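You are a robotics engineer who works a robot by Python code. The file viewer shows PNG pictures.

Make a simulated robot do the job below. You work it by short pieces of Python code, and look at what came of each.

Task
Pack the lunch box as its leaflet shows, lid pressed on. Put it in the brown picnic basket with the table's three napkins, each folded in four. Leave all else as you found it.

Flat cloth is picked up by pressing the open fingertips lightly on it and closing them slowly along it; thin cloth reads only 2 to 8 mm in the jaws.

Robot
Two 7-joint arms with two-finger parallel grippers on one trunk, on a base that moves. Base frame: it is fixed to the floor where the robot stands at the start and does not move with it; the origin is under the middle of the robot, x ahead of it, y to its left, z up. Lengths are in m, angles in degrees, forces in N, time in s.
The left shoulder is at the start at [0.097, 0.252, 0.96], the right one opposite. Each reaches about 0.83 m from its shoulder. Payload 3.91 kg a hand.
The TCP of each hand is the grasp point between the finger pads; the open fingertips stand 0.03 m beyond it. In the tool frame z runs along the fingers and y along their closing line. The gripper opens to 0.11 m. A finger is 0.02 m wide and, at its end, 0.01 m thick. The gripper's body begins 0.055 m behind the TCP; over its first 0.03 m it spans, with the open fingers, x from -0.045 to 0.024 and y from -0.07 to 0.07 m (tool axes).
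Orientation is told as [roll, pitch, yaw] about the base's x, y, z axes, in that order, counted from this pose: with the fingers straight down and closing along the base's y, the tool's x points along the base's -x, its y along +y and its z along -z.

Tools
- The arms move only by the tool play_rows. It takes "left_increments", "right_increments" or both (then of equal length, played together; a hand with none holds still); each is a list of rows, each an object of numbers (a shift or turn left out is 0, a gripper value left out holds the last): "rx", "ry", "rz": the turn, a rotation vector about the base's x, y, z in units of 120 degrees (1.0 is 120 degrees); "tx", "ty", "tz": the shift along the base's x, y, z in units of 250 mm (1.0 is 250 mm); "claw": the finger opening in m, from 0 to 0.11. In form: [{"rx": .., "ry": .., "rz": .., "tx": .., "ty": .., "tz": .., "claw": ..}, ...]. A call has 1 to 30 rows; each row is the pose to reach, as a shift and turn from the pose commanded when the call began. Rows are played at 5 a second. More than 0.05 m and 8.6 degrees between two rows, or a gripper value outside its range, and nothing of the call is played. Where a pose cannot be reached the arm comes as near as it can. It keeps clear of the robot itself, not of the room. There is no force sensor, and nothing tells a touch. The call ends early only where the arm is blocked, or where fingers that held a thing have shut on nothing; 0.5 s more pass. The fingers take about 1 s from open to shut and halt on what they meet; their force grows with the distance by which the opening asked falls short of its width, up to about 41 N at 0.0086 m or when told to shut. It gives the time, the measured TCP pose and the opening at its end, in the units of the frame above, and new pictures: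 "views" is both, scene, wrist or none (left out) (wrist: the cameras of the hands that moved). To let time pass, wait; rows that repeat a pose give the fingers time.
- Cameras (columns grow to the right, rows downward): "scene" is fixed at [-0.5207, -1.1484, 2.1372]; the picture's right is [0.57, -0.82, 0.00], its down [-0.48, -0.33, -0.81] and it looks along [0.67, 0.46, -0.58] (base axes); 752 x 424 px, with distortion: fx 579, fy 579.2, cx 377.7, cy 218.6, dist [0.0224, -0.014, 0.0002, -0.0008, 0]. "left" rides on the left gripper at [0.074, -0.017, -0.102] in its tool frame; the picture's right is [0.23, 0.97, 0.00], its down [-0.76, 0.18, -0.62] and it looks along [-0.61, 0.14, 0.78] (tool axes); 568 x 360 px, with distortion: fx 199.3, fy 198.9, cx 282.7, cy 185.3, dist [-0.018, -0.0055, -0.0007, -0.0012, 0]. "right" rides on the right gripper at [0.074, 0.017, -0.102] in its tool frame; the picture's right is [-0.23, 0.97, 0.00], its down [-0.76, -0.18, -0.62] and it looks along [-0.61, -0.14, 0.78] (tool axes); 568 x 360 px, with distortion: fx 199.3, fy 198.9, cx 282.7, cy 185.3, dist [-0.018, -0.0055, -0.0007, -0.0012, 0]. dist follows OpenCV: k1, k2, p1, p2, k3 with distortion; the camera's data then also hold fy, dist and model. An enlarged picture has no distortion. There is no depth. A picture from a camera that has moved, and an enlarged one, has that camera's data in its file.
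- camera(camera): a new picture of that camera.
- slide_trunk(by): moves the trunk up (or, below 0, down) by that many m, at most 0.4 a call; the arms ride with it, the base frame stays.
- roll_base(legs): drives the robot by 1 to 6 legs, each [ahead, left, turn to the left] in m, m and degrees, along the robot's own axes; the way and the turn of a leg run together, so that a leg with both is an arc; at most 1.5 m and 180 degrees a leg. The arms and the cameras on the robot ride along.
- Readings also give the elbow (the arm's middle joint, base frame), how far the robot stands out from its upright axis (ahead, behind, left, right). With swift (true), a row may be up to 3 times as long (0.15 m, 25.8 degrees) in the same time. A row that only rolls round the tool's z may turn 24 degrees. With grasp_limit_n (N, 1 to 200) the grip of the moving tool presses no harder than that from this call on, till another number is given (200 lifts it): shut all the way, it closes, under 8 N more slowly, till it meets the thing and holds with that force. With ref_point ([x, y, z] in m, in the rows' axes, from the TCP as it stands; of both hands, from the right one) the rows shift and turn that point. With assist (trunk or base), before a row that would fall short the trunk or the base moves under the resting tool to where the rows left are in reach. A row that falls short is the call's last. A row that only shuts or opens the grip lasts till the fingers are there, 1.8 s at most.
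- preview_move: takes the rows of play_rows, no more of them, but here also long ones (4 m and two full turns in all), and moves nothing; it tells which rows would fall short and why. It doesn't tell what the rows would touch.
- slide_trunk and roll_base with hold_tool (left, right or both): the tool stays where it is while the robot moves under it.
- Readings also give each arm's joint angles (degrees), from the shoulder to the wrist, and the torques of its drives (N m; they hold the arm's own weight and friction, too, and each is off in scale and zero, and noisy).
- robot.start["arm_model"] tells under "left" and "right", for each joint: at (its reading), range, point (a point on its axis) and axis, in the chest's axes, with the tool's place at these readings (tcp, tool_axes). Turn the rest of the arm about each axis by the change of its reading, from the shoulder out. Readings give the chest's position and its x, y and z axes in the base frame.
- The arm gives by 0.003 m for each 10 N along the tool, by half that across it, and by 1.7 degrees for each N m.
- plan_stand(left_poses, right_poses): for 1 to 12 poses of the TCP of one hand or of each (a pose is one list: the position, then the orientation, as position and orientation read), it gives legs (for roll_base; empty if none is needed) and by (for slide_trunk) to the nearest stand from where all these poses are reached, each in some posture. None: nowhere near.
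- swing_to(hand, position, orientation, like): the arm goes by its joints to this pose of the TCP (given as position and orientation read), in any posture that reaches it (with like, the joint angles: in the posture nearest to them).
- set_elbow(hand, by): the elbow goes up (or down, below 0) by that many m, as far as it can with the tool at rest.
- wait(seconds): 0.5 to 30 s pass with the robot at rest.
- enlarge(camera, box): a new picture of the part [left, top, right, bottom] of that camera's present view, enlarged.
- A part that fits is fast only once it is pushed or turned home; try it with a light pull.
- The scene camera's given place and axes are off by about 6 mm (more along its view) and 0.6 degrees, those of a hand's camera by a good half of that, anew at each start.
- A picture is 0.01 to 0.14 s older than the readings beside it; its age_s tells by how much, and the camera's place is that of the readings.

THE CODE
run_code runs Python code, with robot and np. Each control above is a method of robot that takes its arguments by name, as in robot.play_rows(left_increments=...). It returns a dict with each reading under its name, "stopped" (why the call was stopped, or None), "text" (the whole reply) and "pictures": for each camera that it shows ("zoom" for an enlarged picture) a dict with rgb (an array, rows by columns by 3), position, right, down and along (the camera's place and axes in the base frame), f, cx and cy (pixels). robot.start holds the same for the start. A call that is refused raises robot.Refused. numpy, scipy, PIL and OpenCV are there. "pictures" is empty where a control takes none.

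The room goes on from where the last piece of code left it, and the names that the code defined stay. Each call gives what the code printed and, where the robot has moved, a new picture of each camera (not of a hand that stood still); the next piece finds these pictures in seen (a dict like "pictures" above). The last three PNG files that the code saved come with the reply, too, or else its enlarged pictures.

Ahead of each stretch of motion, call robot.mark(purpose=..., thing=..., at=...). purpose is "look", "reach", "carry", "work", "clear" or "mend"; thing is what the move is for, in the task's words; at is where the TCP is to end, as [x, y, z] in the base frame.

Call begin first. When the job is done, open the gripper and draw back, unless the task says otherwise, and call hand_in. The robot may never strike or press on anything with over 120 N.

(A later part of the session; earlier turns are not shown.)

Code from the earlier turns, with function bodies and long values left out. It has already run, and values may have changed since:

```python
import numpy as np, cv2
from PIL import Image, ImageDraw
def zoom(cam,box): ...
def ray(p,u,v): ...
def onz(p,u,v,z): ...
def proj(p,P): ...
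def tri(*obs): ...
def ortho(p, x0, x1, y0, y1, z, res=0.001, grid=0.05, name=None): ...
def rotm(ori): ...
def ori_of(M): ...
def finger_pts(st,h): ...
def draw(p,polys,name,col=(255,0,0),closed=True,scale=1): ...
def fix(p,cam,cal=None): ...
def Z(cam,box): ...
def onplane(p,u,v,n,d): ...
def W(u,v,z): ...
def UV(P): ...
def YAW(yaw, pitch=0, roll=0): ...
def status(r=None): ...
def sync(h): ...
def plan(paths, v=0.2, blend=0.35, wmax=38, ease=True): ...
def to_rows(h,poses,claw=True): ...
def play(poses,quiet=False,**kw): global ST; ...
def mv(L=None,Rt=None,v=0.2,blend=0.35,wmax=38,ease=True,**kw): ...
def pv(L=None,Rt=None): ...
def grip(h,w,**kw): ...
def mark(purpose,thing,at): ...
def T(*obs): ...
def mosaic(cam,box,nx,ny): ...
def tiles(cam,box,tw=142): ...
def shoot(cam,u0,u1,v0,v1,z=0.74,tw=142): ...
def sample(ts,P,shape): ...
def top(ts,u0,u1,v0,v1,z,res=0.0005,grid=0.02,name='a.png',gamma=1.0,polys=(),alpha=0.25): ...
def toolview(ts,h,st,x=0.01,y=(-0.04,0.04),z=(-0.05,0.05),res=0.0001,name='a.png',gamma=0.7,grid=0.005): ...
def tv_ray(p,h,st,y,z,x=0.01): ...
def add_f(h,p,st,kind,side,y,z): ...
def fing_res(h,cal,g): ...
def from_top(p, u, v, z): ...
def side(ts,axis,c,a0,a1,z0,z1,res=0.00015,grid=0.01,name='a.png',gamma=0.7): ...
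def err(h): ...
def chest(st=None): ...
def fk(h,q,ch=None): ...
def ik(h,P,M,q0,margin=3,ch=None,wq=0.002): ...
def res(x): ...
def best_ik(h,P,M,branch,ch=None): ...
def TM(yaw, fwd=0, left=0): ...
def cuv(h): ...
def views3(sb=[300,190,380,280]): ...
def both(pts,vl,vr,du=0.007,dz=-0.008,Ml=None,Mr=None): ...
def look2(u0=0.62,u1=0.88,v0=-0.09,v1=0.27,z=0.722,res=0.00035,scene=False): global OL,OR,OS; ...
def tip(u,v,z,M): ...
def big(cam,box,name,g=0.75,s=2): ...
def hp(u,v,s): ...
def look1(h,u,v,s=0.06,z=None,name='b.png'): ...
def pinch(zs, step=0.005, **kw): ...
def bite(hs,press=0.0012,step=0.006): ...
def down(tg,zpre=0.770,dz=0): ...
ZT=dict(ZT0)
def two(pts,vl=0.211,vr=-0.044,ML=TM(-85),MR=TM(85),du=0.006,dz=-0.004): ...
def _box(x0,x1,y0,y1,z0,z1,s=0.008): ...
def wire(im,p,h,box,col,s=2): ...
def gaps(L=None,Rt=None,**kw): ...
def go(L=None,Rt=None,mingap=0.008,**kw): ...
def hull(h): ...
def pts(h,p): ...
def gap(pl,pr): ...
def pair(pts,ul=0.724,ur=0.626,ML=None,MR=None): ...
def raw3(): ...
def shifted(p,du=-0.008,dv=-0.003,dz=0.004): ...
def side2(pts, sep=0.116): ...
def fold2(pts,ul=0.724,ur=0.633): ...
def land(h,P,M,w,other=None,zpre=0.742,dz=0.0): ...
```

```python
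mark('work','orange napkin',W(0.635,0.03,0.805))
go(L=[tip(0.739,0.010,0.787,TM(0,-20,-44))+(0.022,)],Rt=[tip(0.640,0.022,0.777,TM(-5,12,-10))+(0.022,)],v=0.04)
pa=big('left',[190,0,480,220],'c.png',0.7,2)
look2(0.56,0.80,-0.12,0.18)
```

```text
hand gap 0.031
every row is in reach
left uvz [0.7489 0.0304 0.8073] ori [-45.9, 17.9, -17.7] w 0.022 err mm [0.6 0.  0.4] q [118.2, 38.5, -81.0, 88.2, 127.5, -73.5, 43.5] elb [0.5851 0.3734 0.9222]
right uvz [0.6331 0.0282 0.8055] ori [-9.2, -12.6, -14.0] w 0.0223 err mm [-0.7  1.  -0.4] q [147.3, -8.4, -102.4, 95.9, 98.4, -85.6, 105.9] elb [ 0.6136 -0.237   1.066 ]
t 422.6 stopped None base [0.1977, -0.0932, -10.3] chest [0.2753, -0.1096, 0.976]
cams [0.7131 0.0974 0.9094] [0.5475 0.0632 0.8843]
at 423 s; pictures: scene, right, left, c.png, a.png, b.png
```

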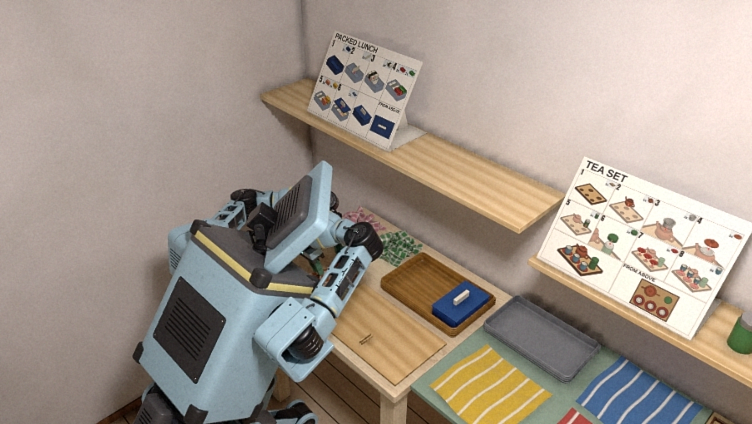

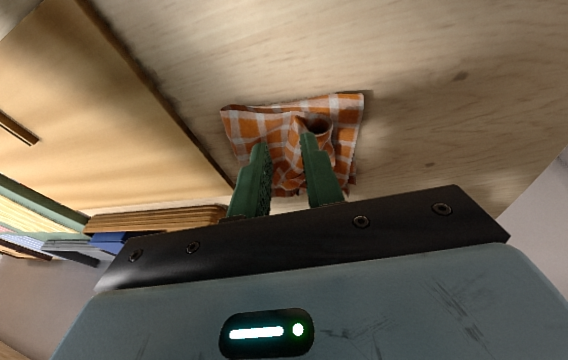

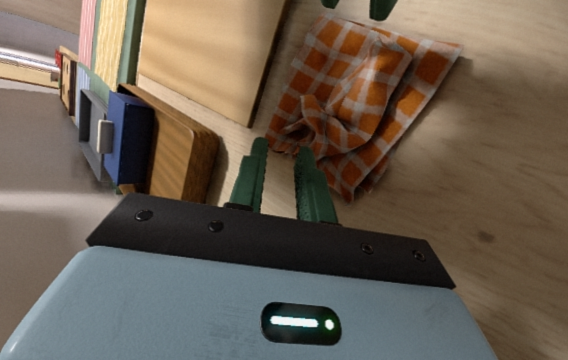

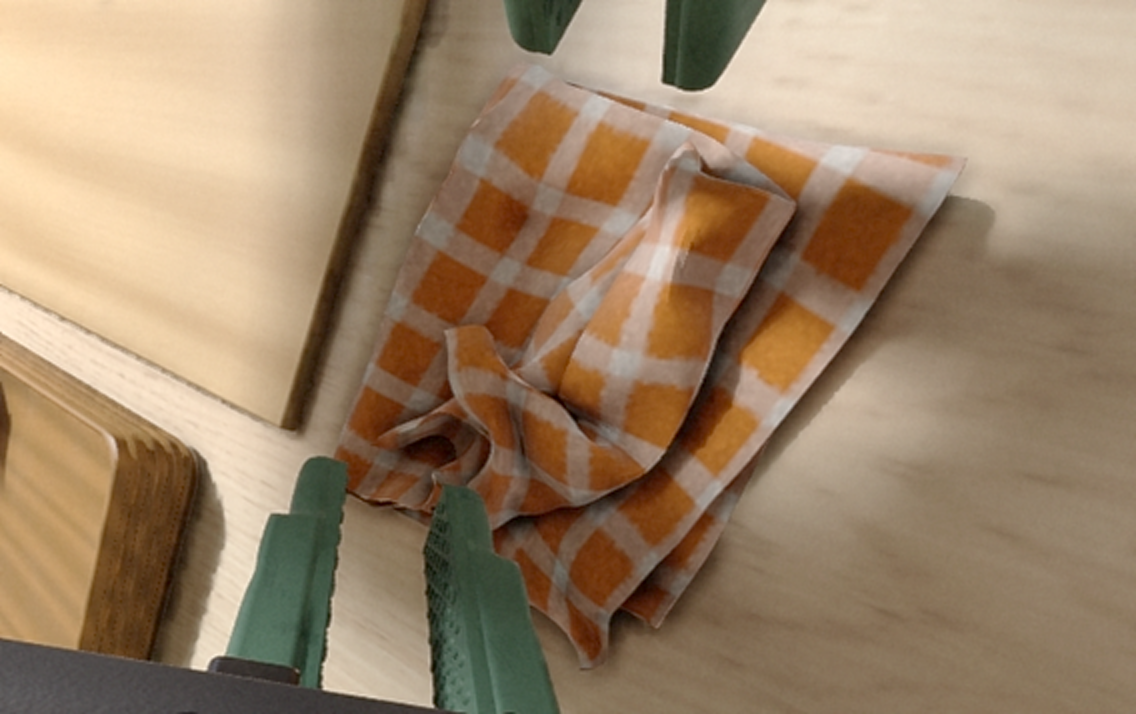

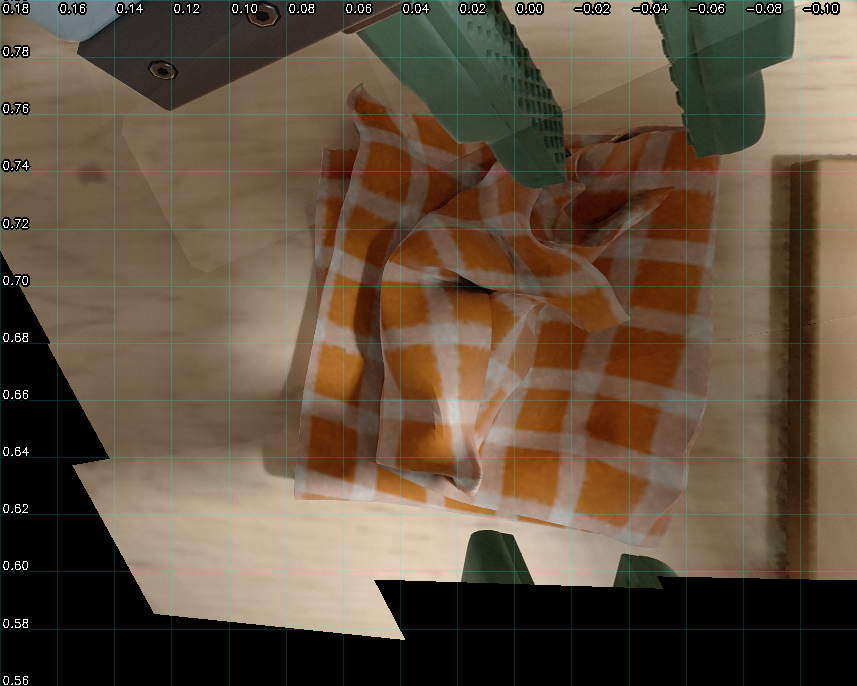

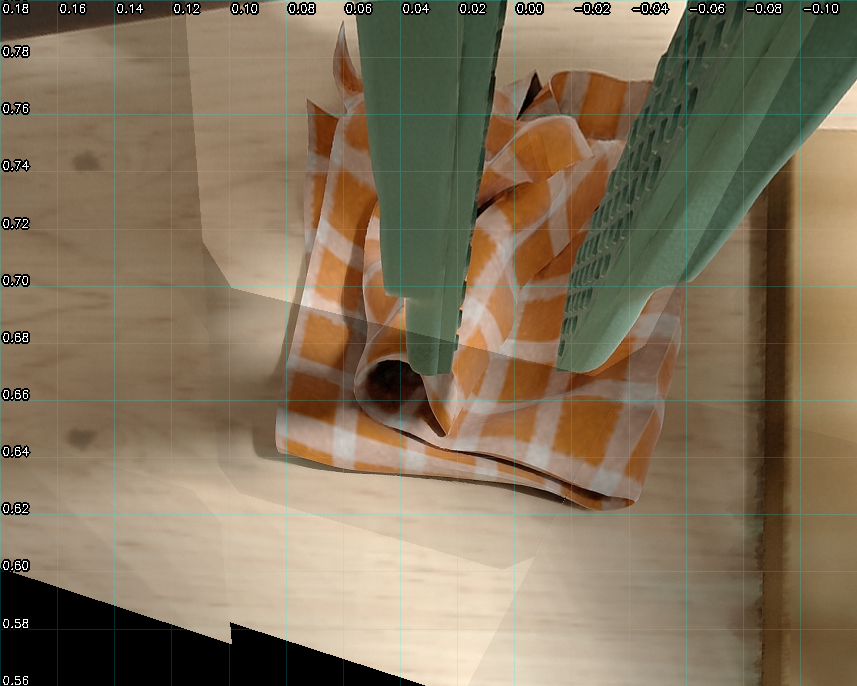

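```python
MS=TM(-12,4,24)
mark('mend','orange napkin',W(0.725,0.01,0.76))
go(L=[tip(0.77,0.08,0.80,TM(-20,-18,-30))+(0.04,),tip(0.79,0.11,0.80,TM(-45,-15,-22))+(0.06,),tip(0.79,0.115,0.80,TM(-55,-15,-18)),tip(0.79,0.12,0.80,TM(-70,-15,-15)),tip(0.79,0.12,0.80,TM(-85,-15,-15))],
   Rt=[tip(0.675,-0.03,0.785,TM(-8,8,10))+(0.0,),tip(0.710,-0.062,0.75,MS),tip(0.710,-0.06,0.730,MS),tip(0.717,-0.025,0.730,MS),tip(0.726,0.015,0.733,MS)],v=[0.12,0.12,0.04,0.05,0.06],wmax=42)
pa=big('left',[130,50,380,220],'c.png',0.7,2)
look2(0.58,0.82,-0.12,0.15)
```

```text
hand gap 0.041
every row is in reach
left uvz [0.7982 0.128  0.8282] ori [-16.5, -13.4, -92.9] w 0.0589 err mm [0.5 0.3 0.2] q [125.6, 34.7, -79.3, 76.3, 107.5, -99.5, -40.0] elb [0.5994 0.3554 0.9601]
right uvz [0.7235 0.0039 0.7594] ori [24.1, 1.2, -21.7] w 0.0 err mm [-0.5  1.1 -0.9] q [130.0, 14.4, -98.3, 96.0, 91.5, -58.0, 92.7] elb [ 0.6338 -0.3688  0.9739]
t 426.4 stopped None base [0.1977, -0.0932, -10.3] chest [0.2751, -0.1096, 0.9771]
cams [0.7999 0.2235 0.9117] [ 0.6526 -0.0101  0.8577]
at 426 s; pictures: scene, right, left, c.png, a.png, b.png
```

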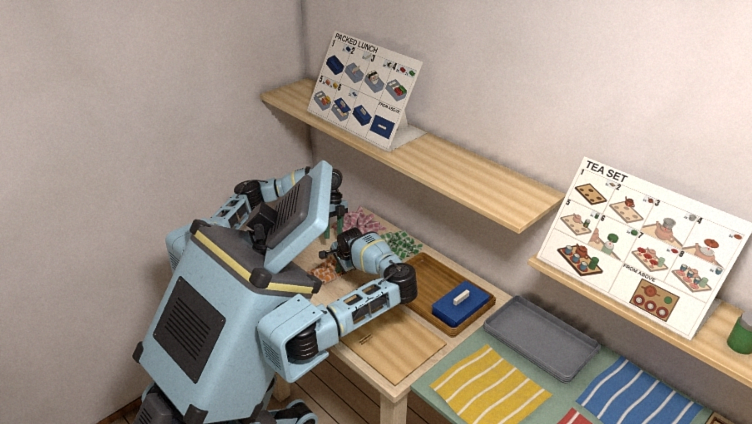

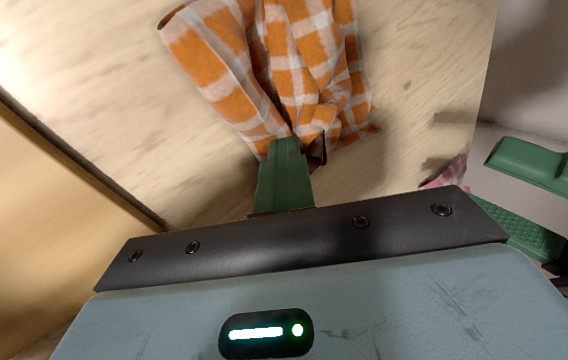

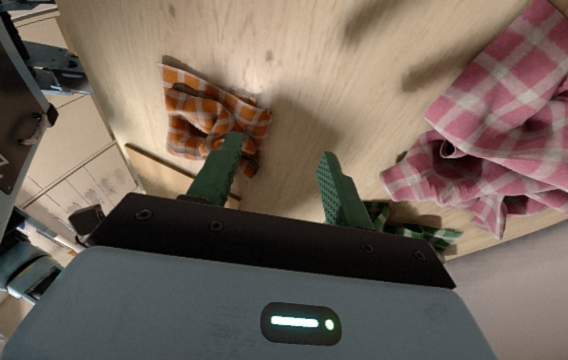

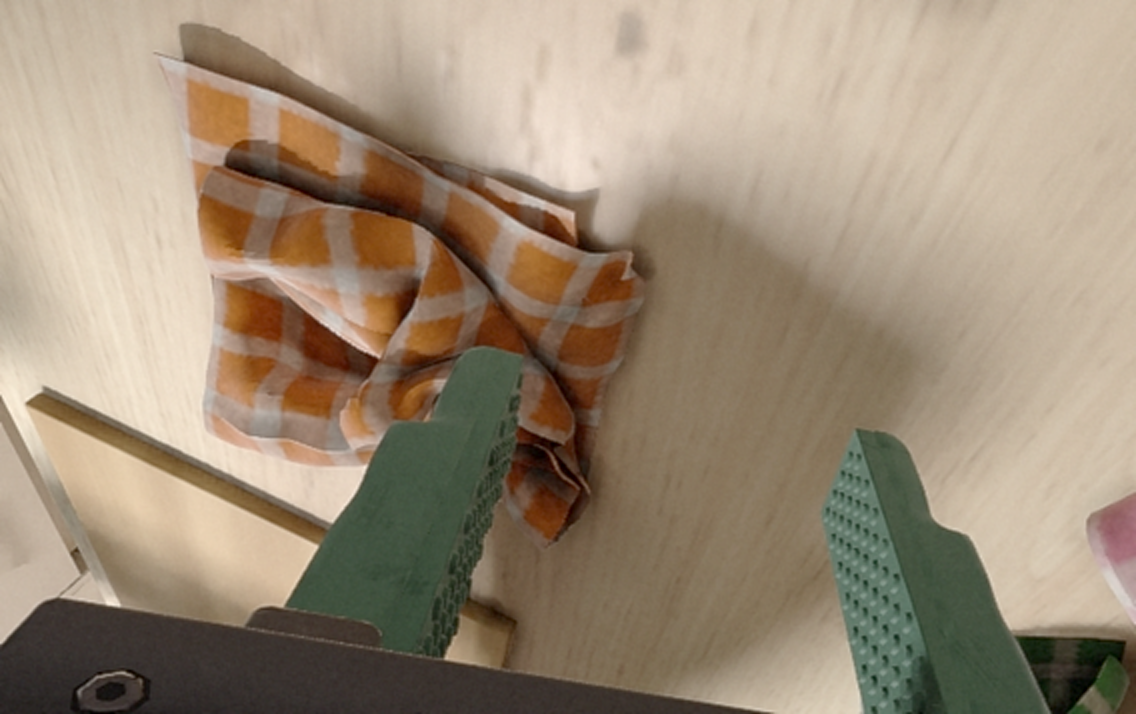

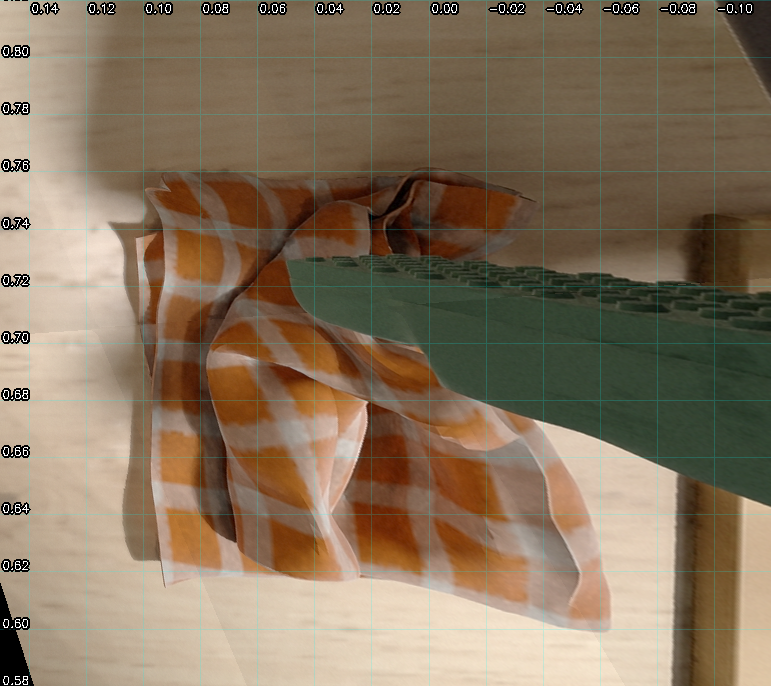

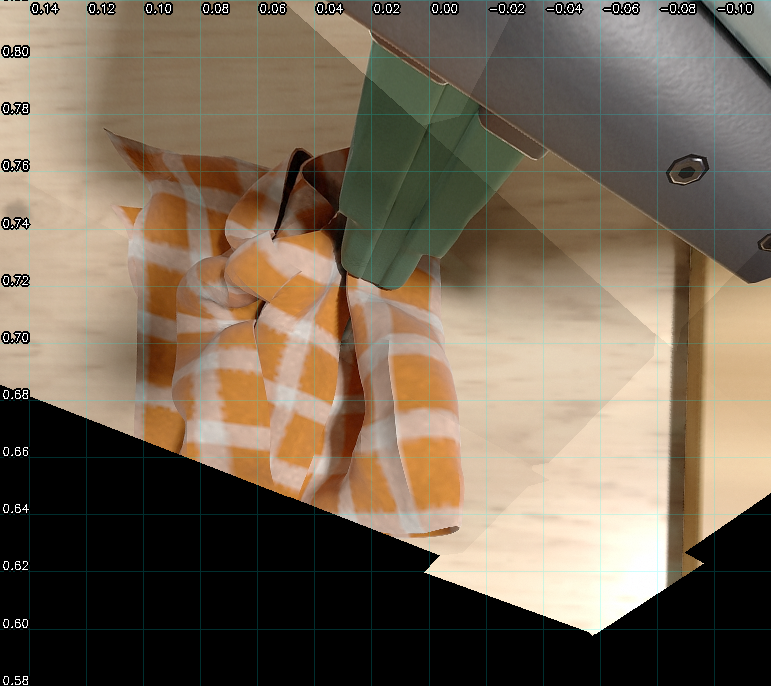

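```python
mark('mend','orange napkin',W(0.68,-0.06,0.82))
go(Rt=[tip(0.720,-0.022,0.732,MS),tip(0.712,-0.045,0.75,MS),tip(0.70,-0.045,0.79,TM(-12,4,20))],L=[tip(0.785,0.11,0.80,TM(-88,-13,-13))+(0.075,),tip(0.775,0.09,0.80,TM(-90,-10,-10))+(0.09,),tip(0.735,0.075,0.81,TM(-95,-2,-8))+(0.10,)],v=[0.05,0.08,0.1])
pa=big('left',[170,70,400,220],'c.png',0.7,2)
look2(0.58,0.82,-0.12,0.15,res=0.0003)
```

```text
every row is in reach
left uvz [0.7361 0.0792 0.8401] ori [-0.9, -8.1, -104.9] w 0.1009 err mm [0.1 0.1 0.4] q [129.1, 37.7, -80.8, 102.8, 98.1, -92.9, -28.5] elb [0.5907 0.3702 0.975 ]
right uvz [ 0.6975 -0.0553  0.8174] ori [20.5, 0.2, -21.8] w 0.0 err mm [-0.4 -0.1 -0.7] q [137.8, 23.7, -96.0, 107.6, 96.7, -65.0, 94.9] elb [ 0.6164 -0.4204  1.016 ]
t 428.9 stopped None base [0.1977, -0.0932, -10.3] chest [0.2753, -0.11, 0.9759]
cams [0.7291 0.1669 0.932 ] [ 0.6262 -0.0628  0.9162]
at 429 s; pictures: scene, right, left, c.png, a.png, b.png
```

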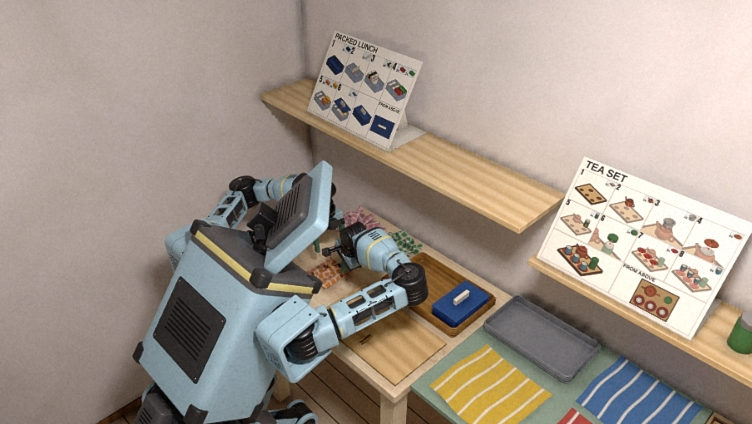

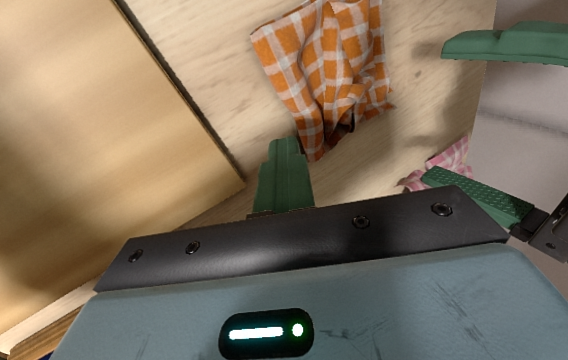

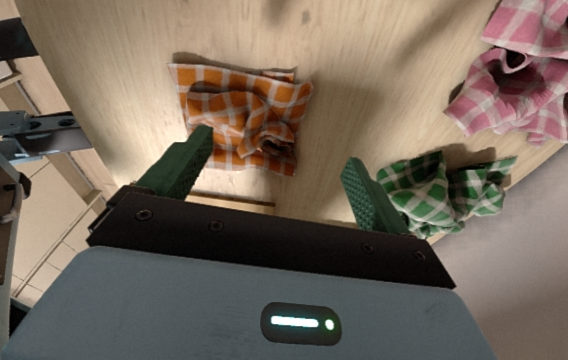

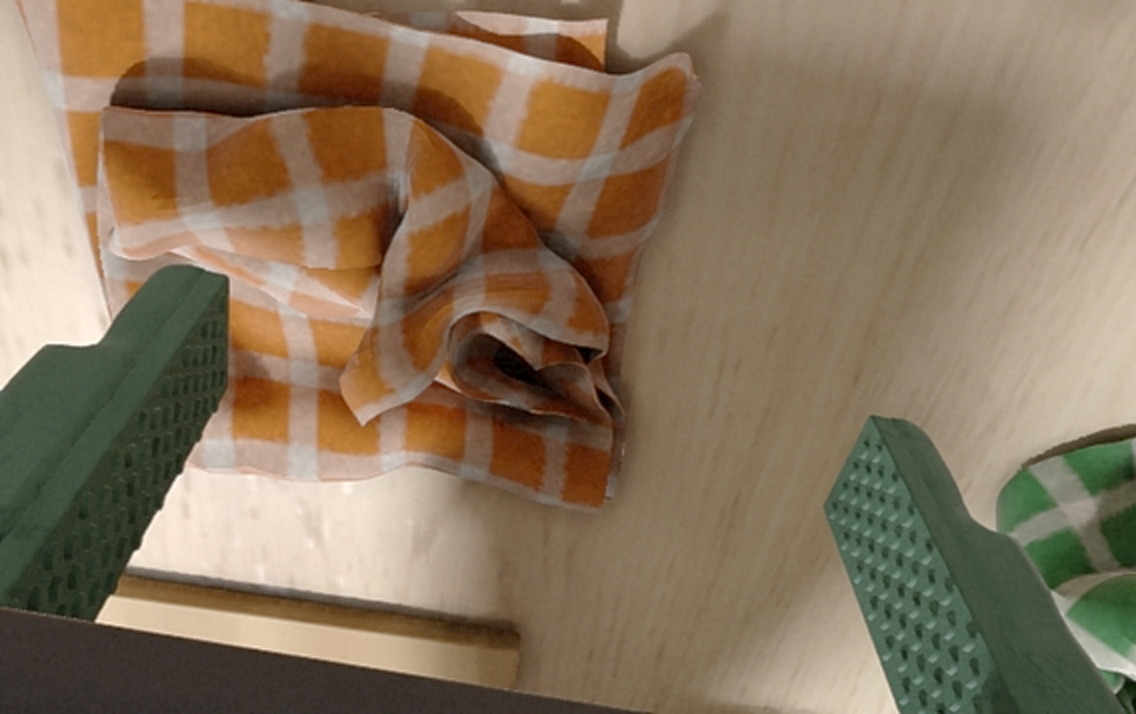

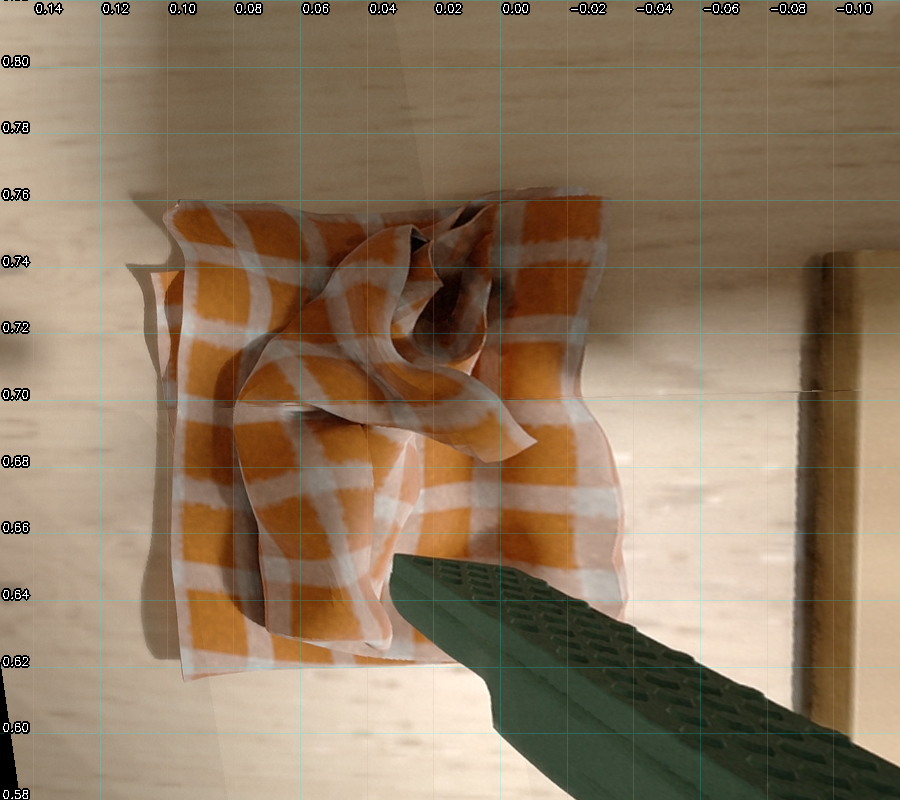

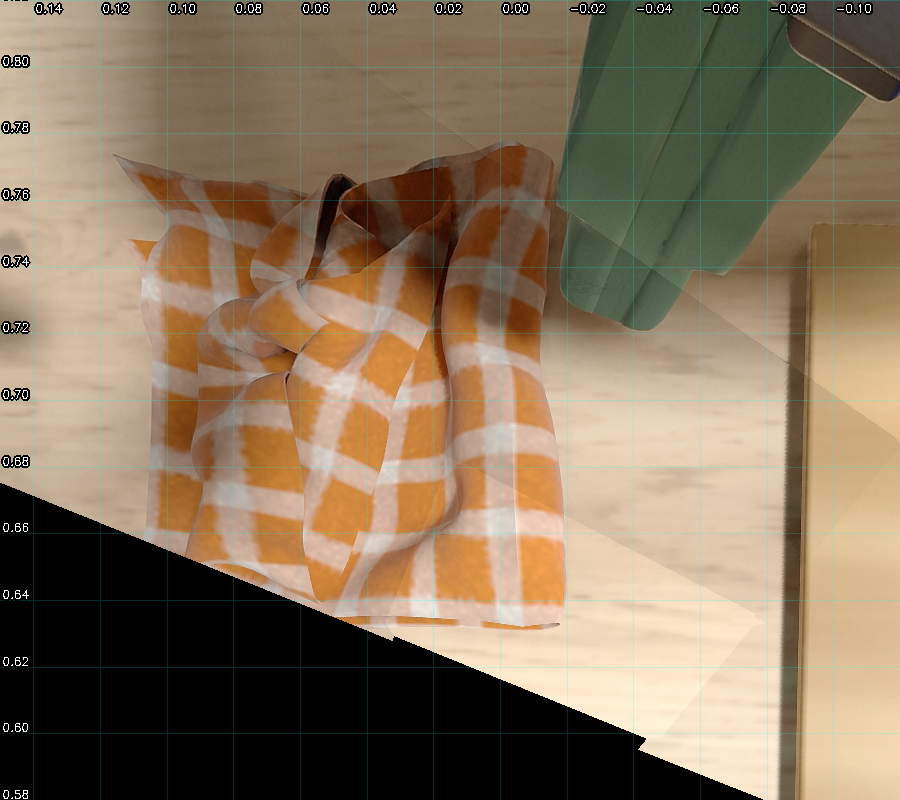

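```python
status()
```

```text
left uvz [0.7361 0.0792 0.8401] ori [-0.9, -8.1, -104.9] w 0.1009 err mm [0.1 0.1 0.4] q [129.1, 37.7, -80.8, 102.8, 98.1, -92.9, -28.5] elb [0.5907 0.3702 0.975 ]
right uvz [ 0.6975 -0.0553  0.8174] ori [20.5, 0.2, -21.8] w 0.0 err mm [-0.4 -0.1 -0.7] q [137.8, 23.7, -96.0, 107.6, 96.7, -65.0, 94.9] elb [ 0.6164 -0.4204  1.016 ]
t 428.9 stopped None base [0.1977, -0.0932, -10.3] chest [0.2753, -0.11, 0.9759]
at 429 s; pictures: none, as the robot has not moved
```

```python
look2(0.58,0.80,-0.07,0.15,z=0.725,res=0.0003,scene=True)
```

```text
cams [0.7291 0.1669 0.932 ] [ 0.6262 -0.0628  0.9162]
at 429 s; pictures: a.png, b.png, c.png
```

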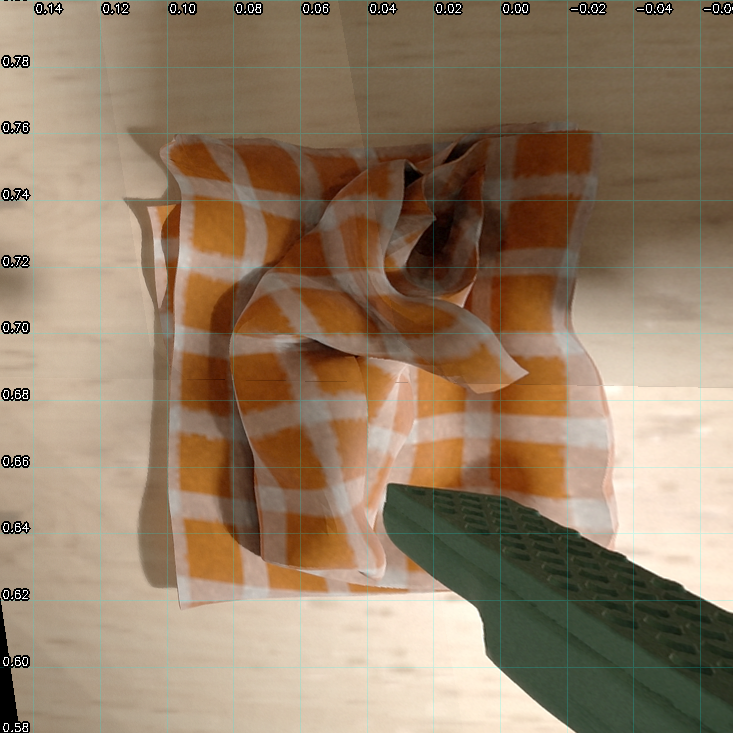

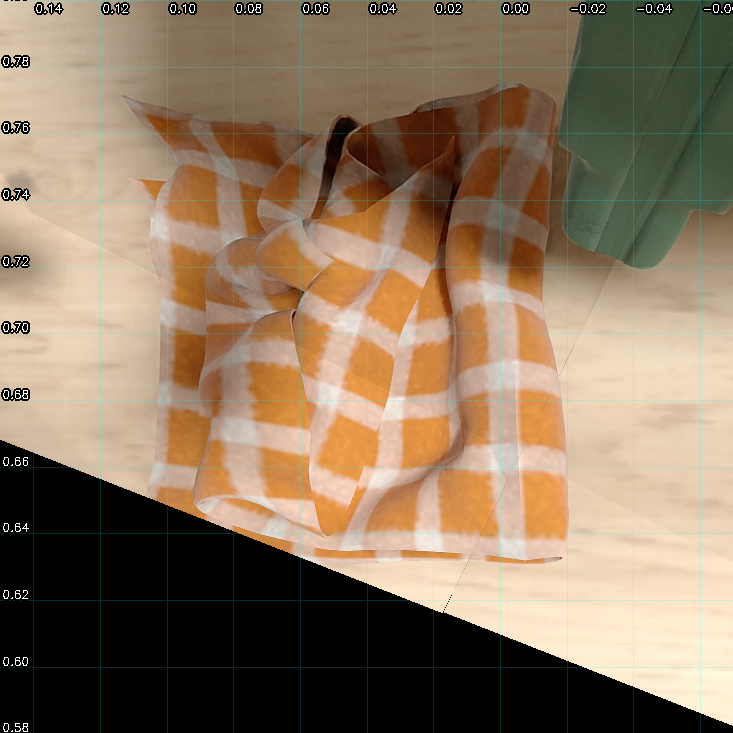

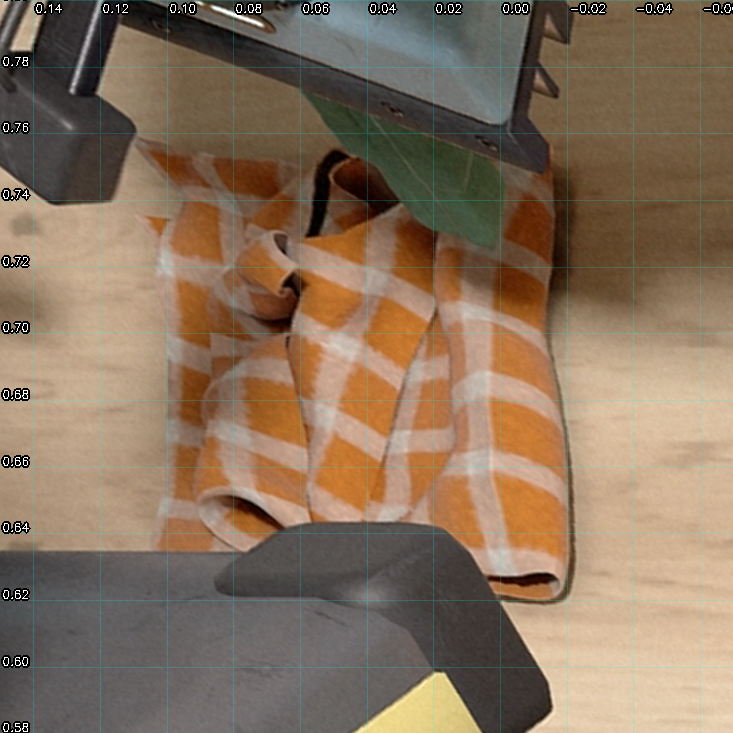

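```python
for cam,n in (('scene','a.png'),('left','b.png'),('right','c.png')):
    p=robot.camera(camera=cam)['pictures'][cam]
    Image.fromarray(cv2.resize(p['rgb'],None,fx=2,fy=2,interpolation=cv2.INTER_CUBIC)).save(n)
```

```text
at 429 s; pictures: a.png, b.png, c.png
```

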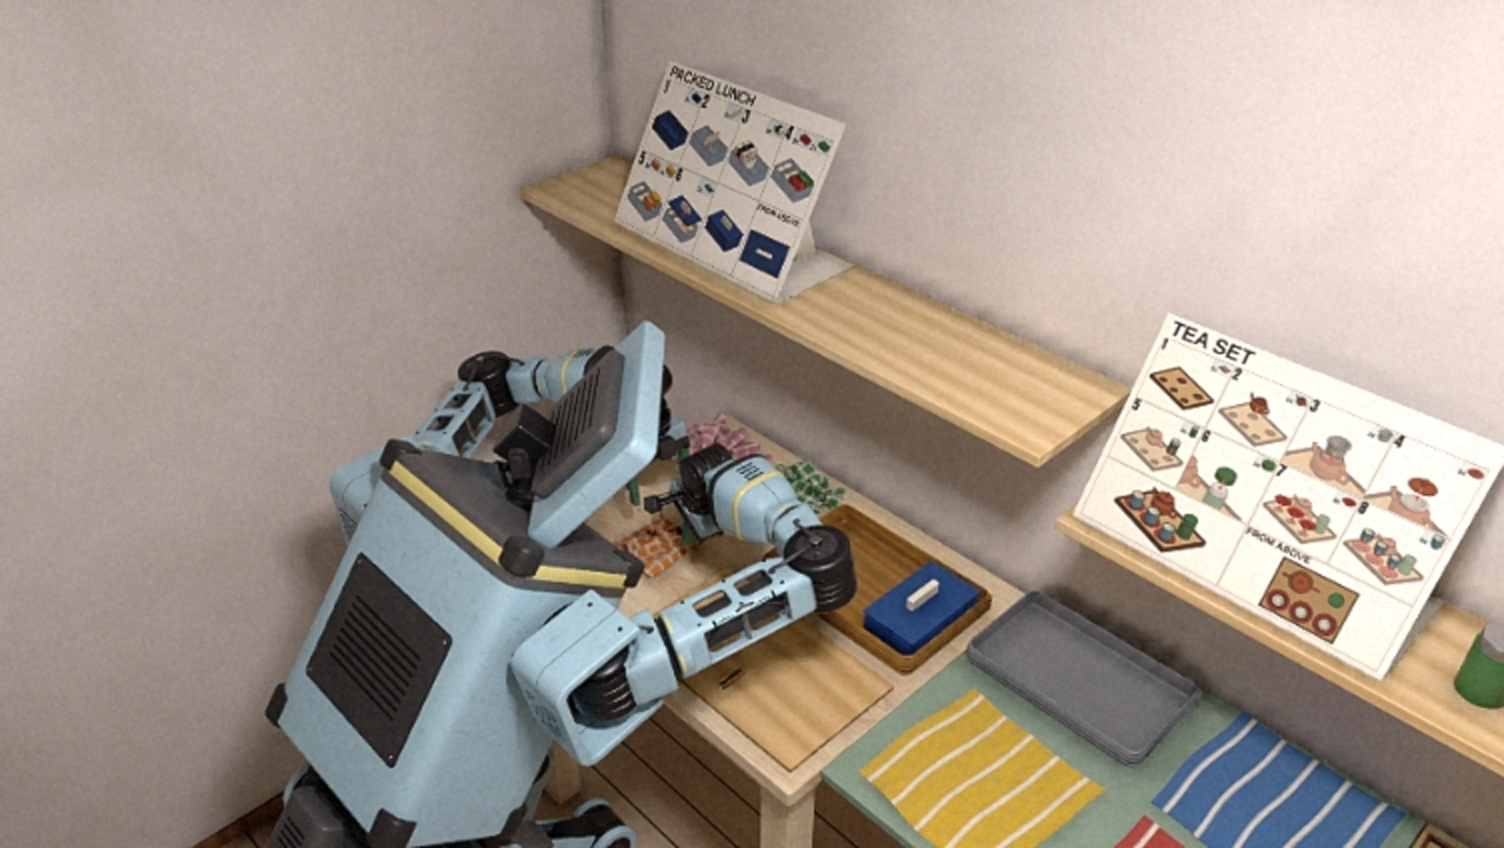

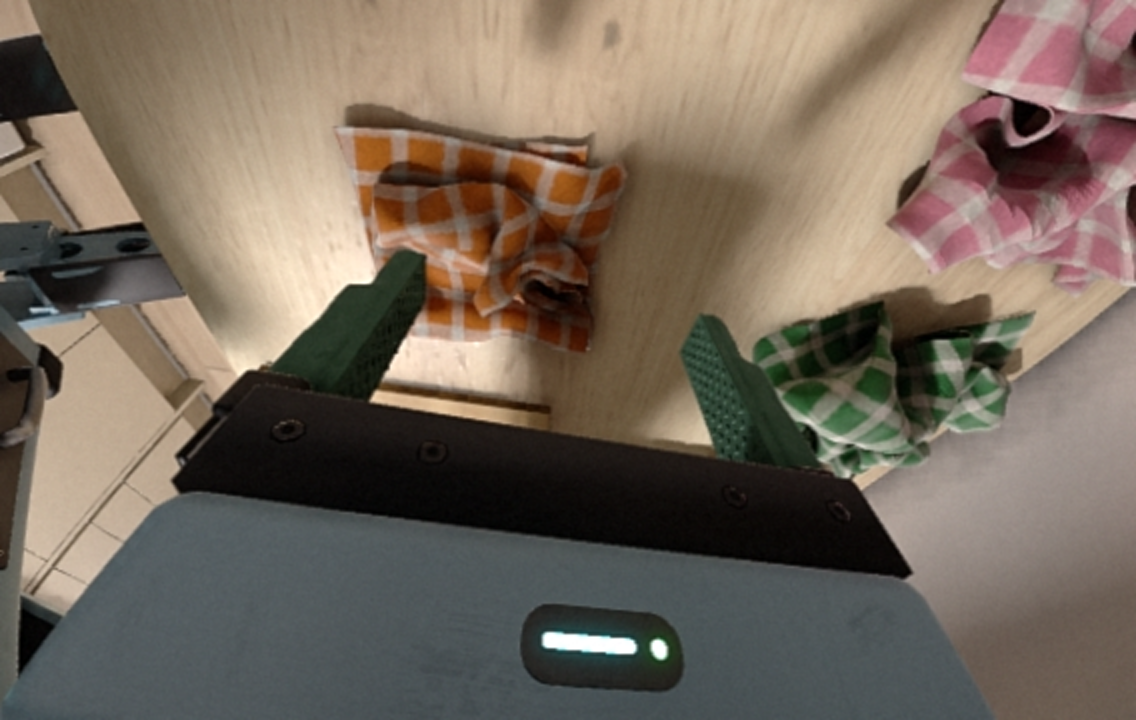

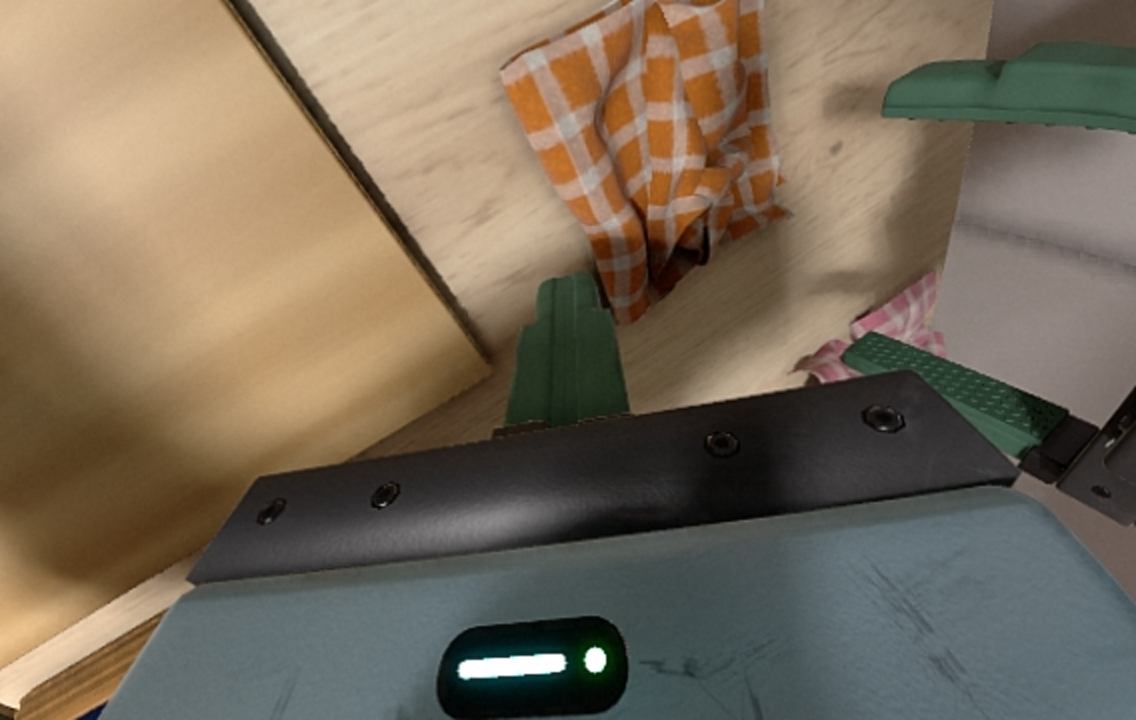

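```python
pR=big('right',[235,0,415,170],'a.png',g=0.8,s=2)
pL=big('left',[155,45,325,185],'b.png',g=0.7,s=2)
pS=big('scene',[303,252,367,292],'c.png',g=0.9,s=1.5)
print(pR['rgb'].shape,pL['rgb'].shape,pS['rgb'].shape)
```

```text
(357, 568, 3) (357, 568, 3) (421, 752, 3)
at 429 s; pictures: a.png, b.png, c.png
```

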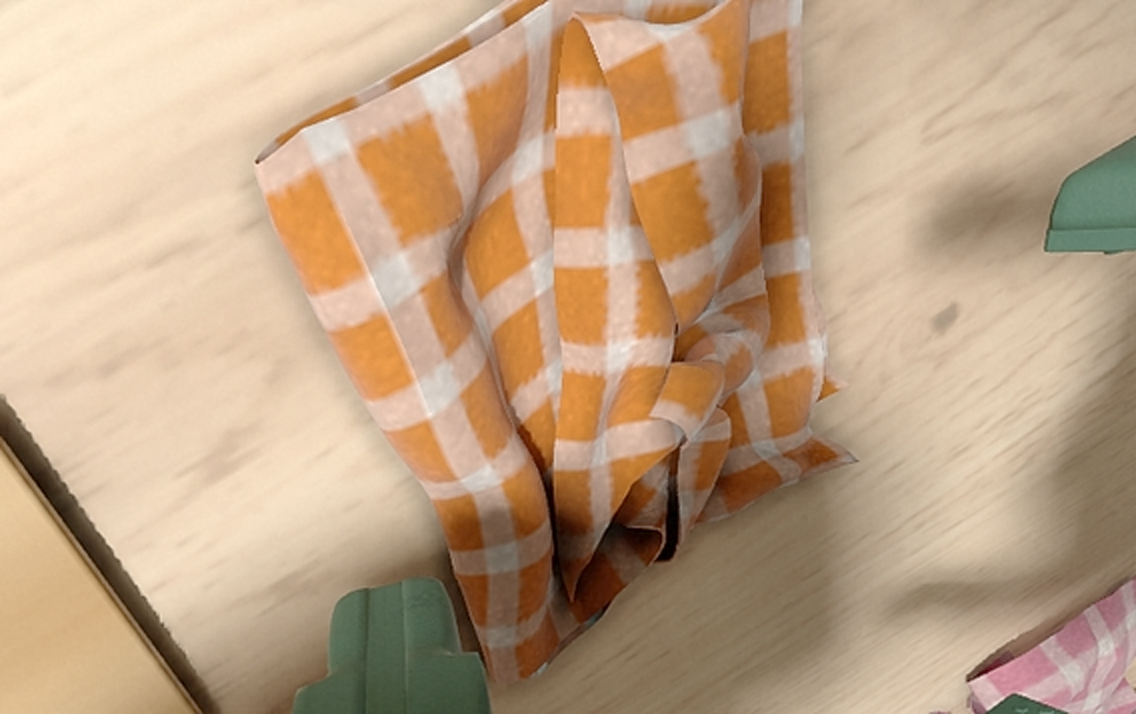

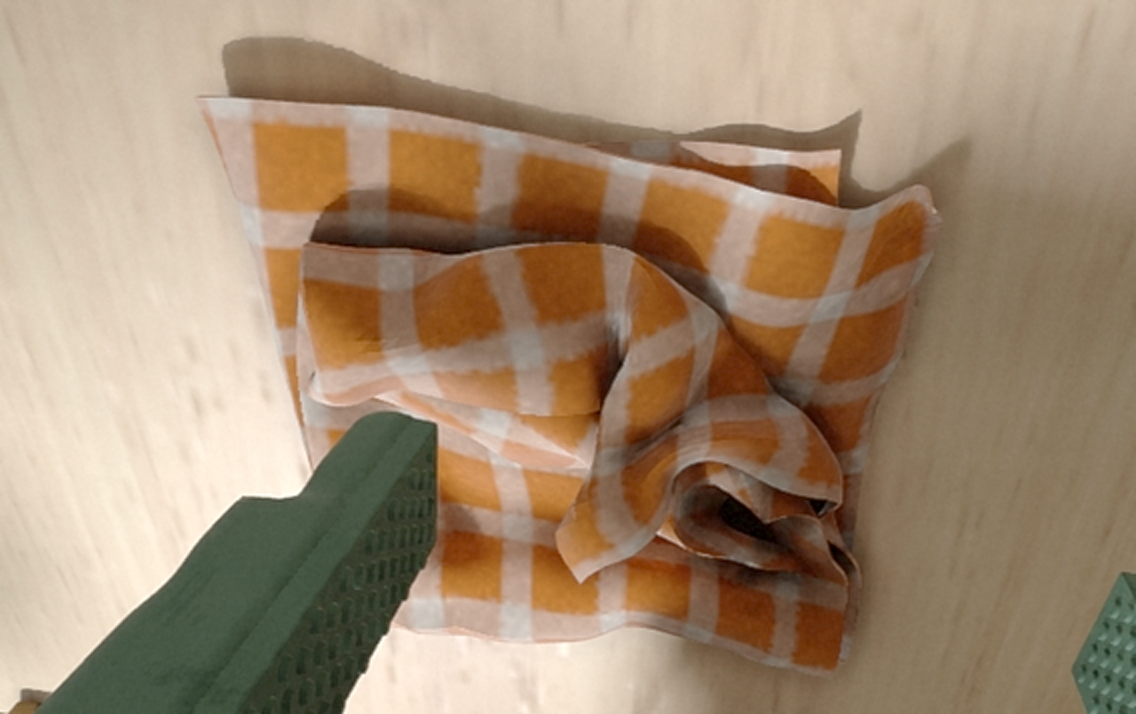

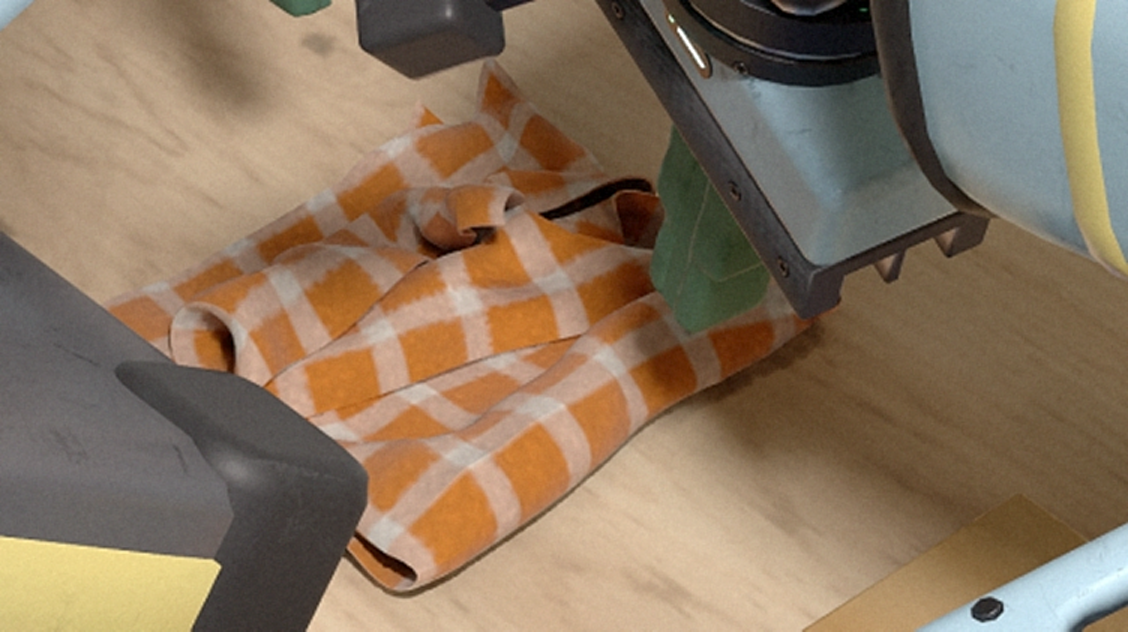

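```python
print(ZT)
Ms=TM(-3,0,5)
mark('reach','orange napkin',tip(0.696,-0.005,0.722,Ms)[0])
go(L=[(W(0.745,0.15,0.855),TM(-95,-2,-14),0.06),(W(0.75,0.17,0.86),TM(-95,-2,-18),0.06)],Rt=[tip(0.696,-0.02,0.775,TM(-6,1,10))+(0.03,),tip(0.696,-0.006,0.747,Ms)+(0.036,)],v=0.09)
pR=big('right',[215,110,365,330],'a.png',g=0.8,s=2)
pL=big('left',[130,90,330,240],'b.png',g=0.7,s=2)
pS=big('scene',[303,252,367,292],'c.png',g=0.9,s=1.5)
```

```text
{'left': 0.751, 'right': 0.7465}
every row is in reach
left uvz [0.7504 0.1698 0.8601] ori [-0.4, -18.0, -105.0] w 0.0609 err mm [ 0.4 -0.2  0.1] q [126.9, 51.7, -75.8, 100.2, 105.0, -91.0, -44.4] elb [0.5378 0.4329 0.968 ]
right uvz [ 0.6956 -0.0082  0.7769] ori [5.1, 0.5, -12.8] w 0.0371 err mm [-0.4  0.4  0. ] q [137.2, 6.6, -100.7, 92.6, 100.0, -75.1, 86.5] elb [ 0.6348 -0.3237  1.014 ]
t 430.9 stopped None base [0.1977, -0.0932, -10.3] chest [0.2752, -0.11, 0.9763]
at 431 s; pictures: scene, right, left, a.png, b.png, c.png
```

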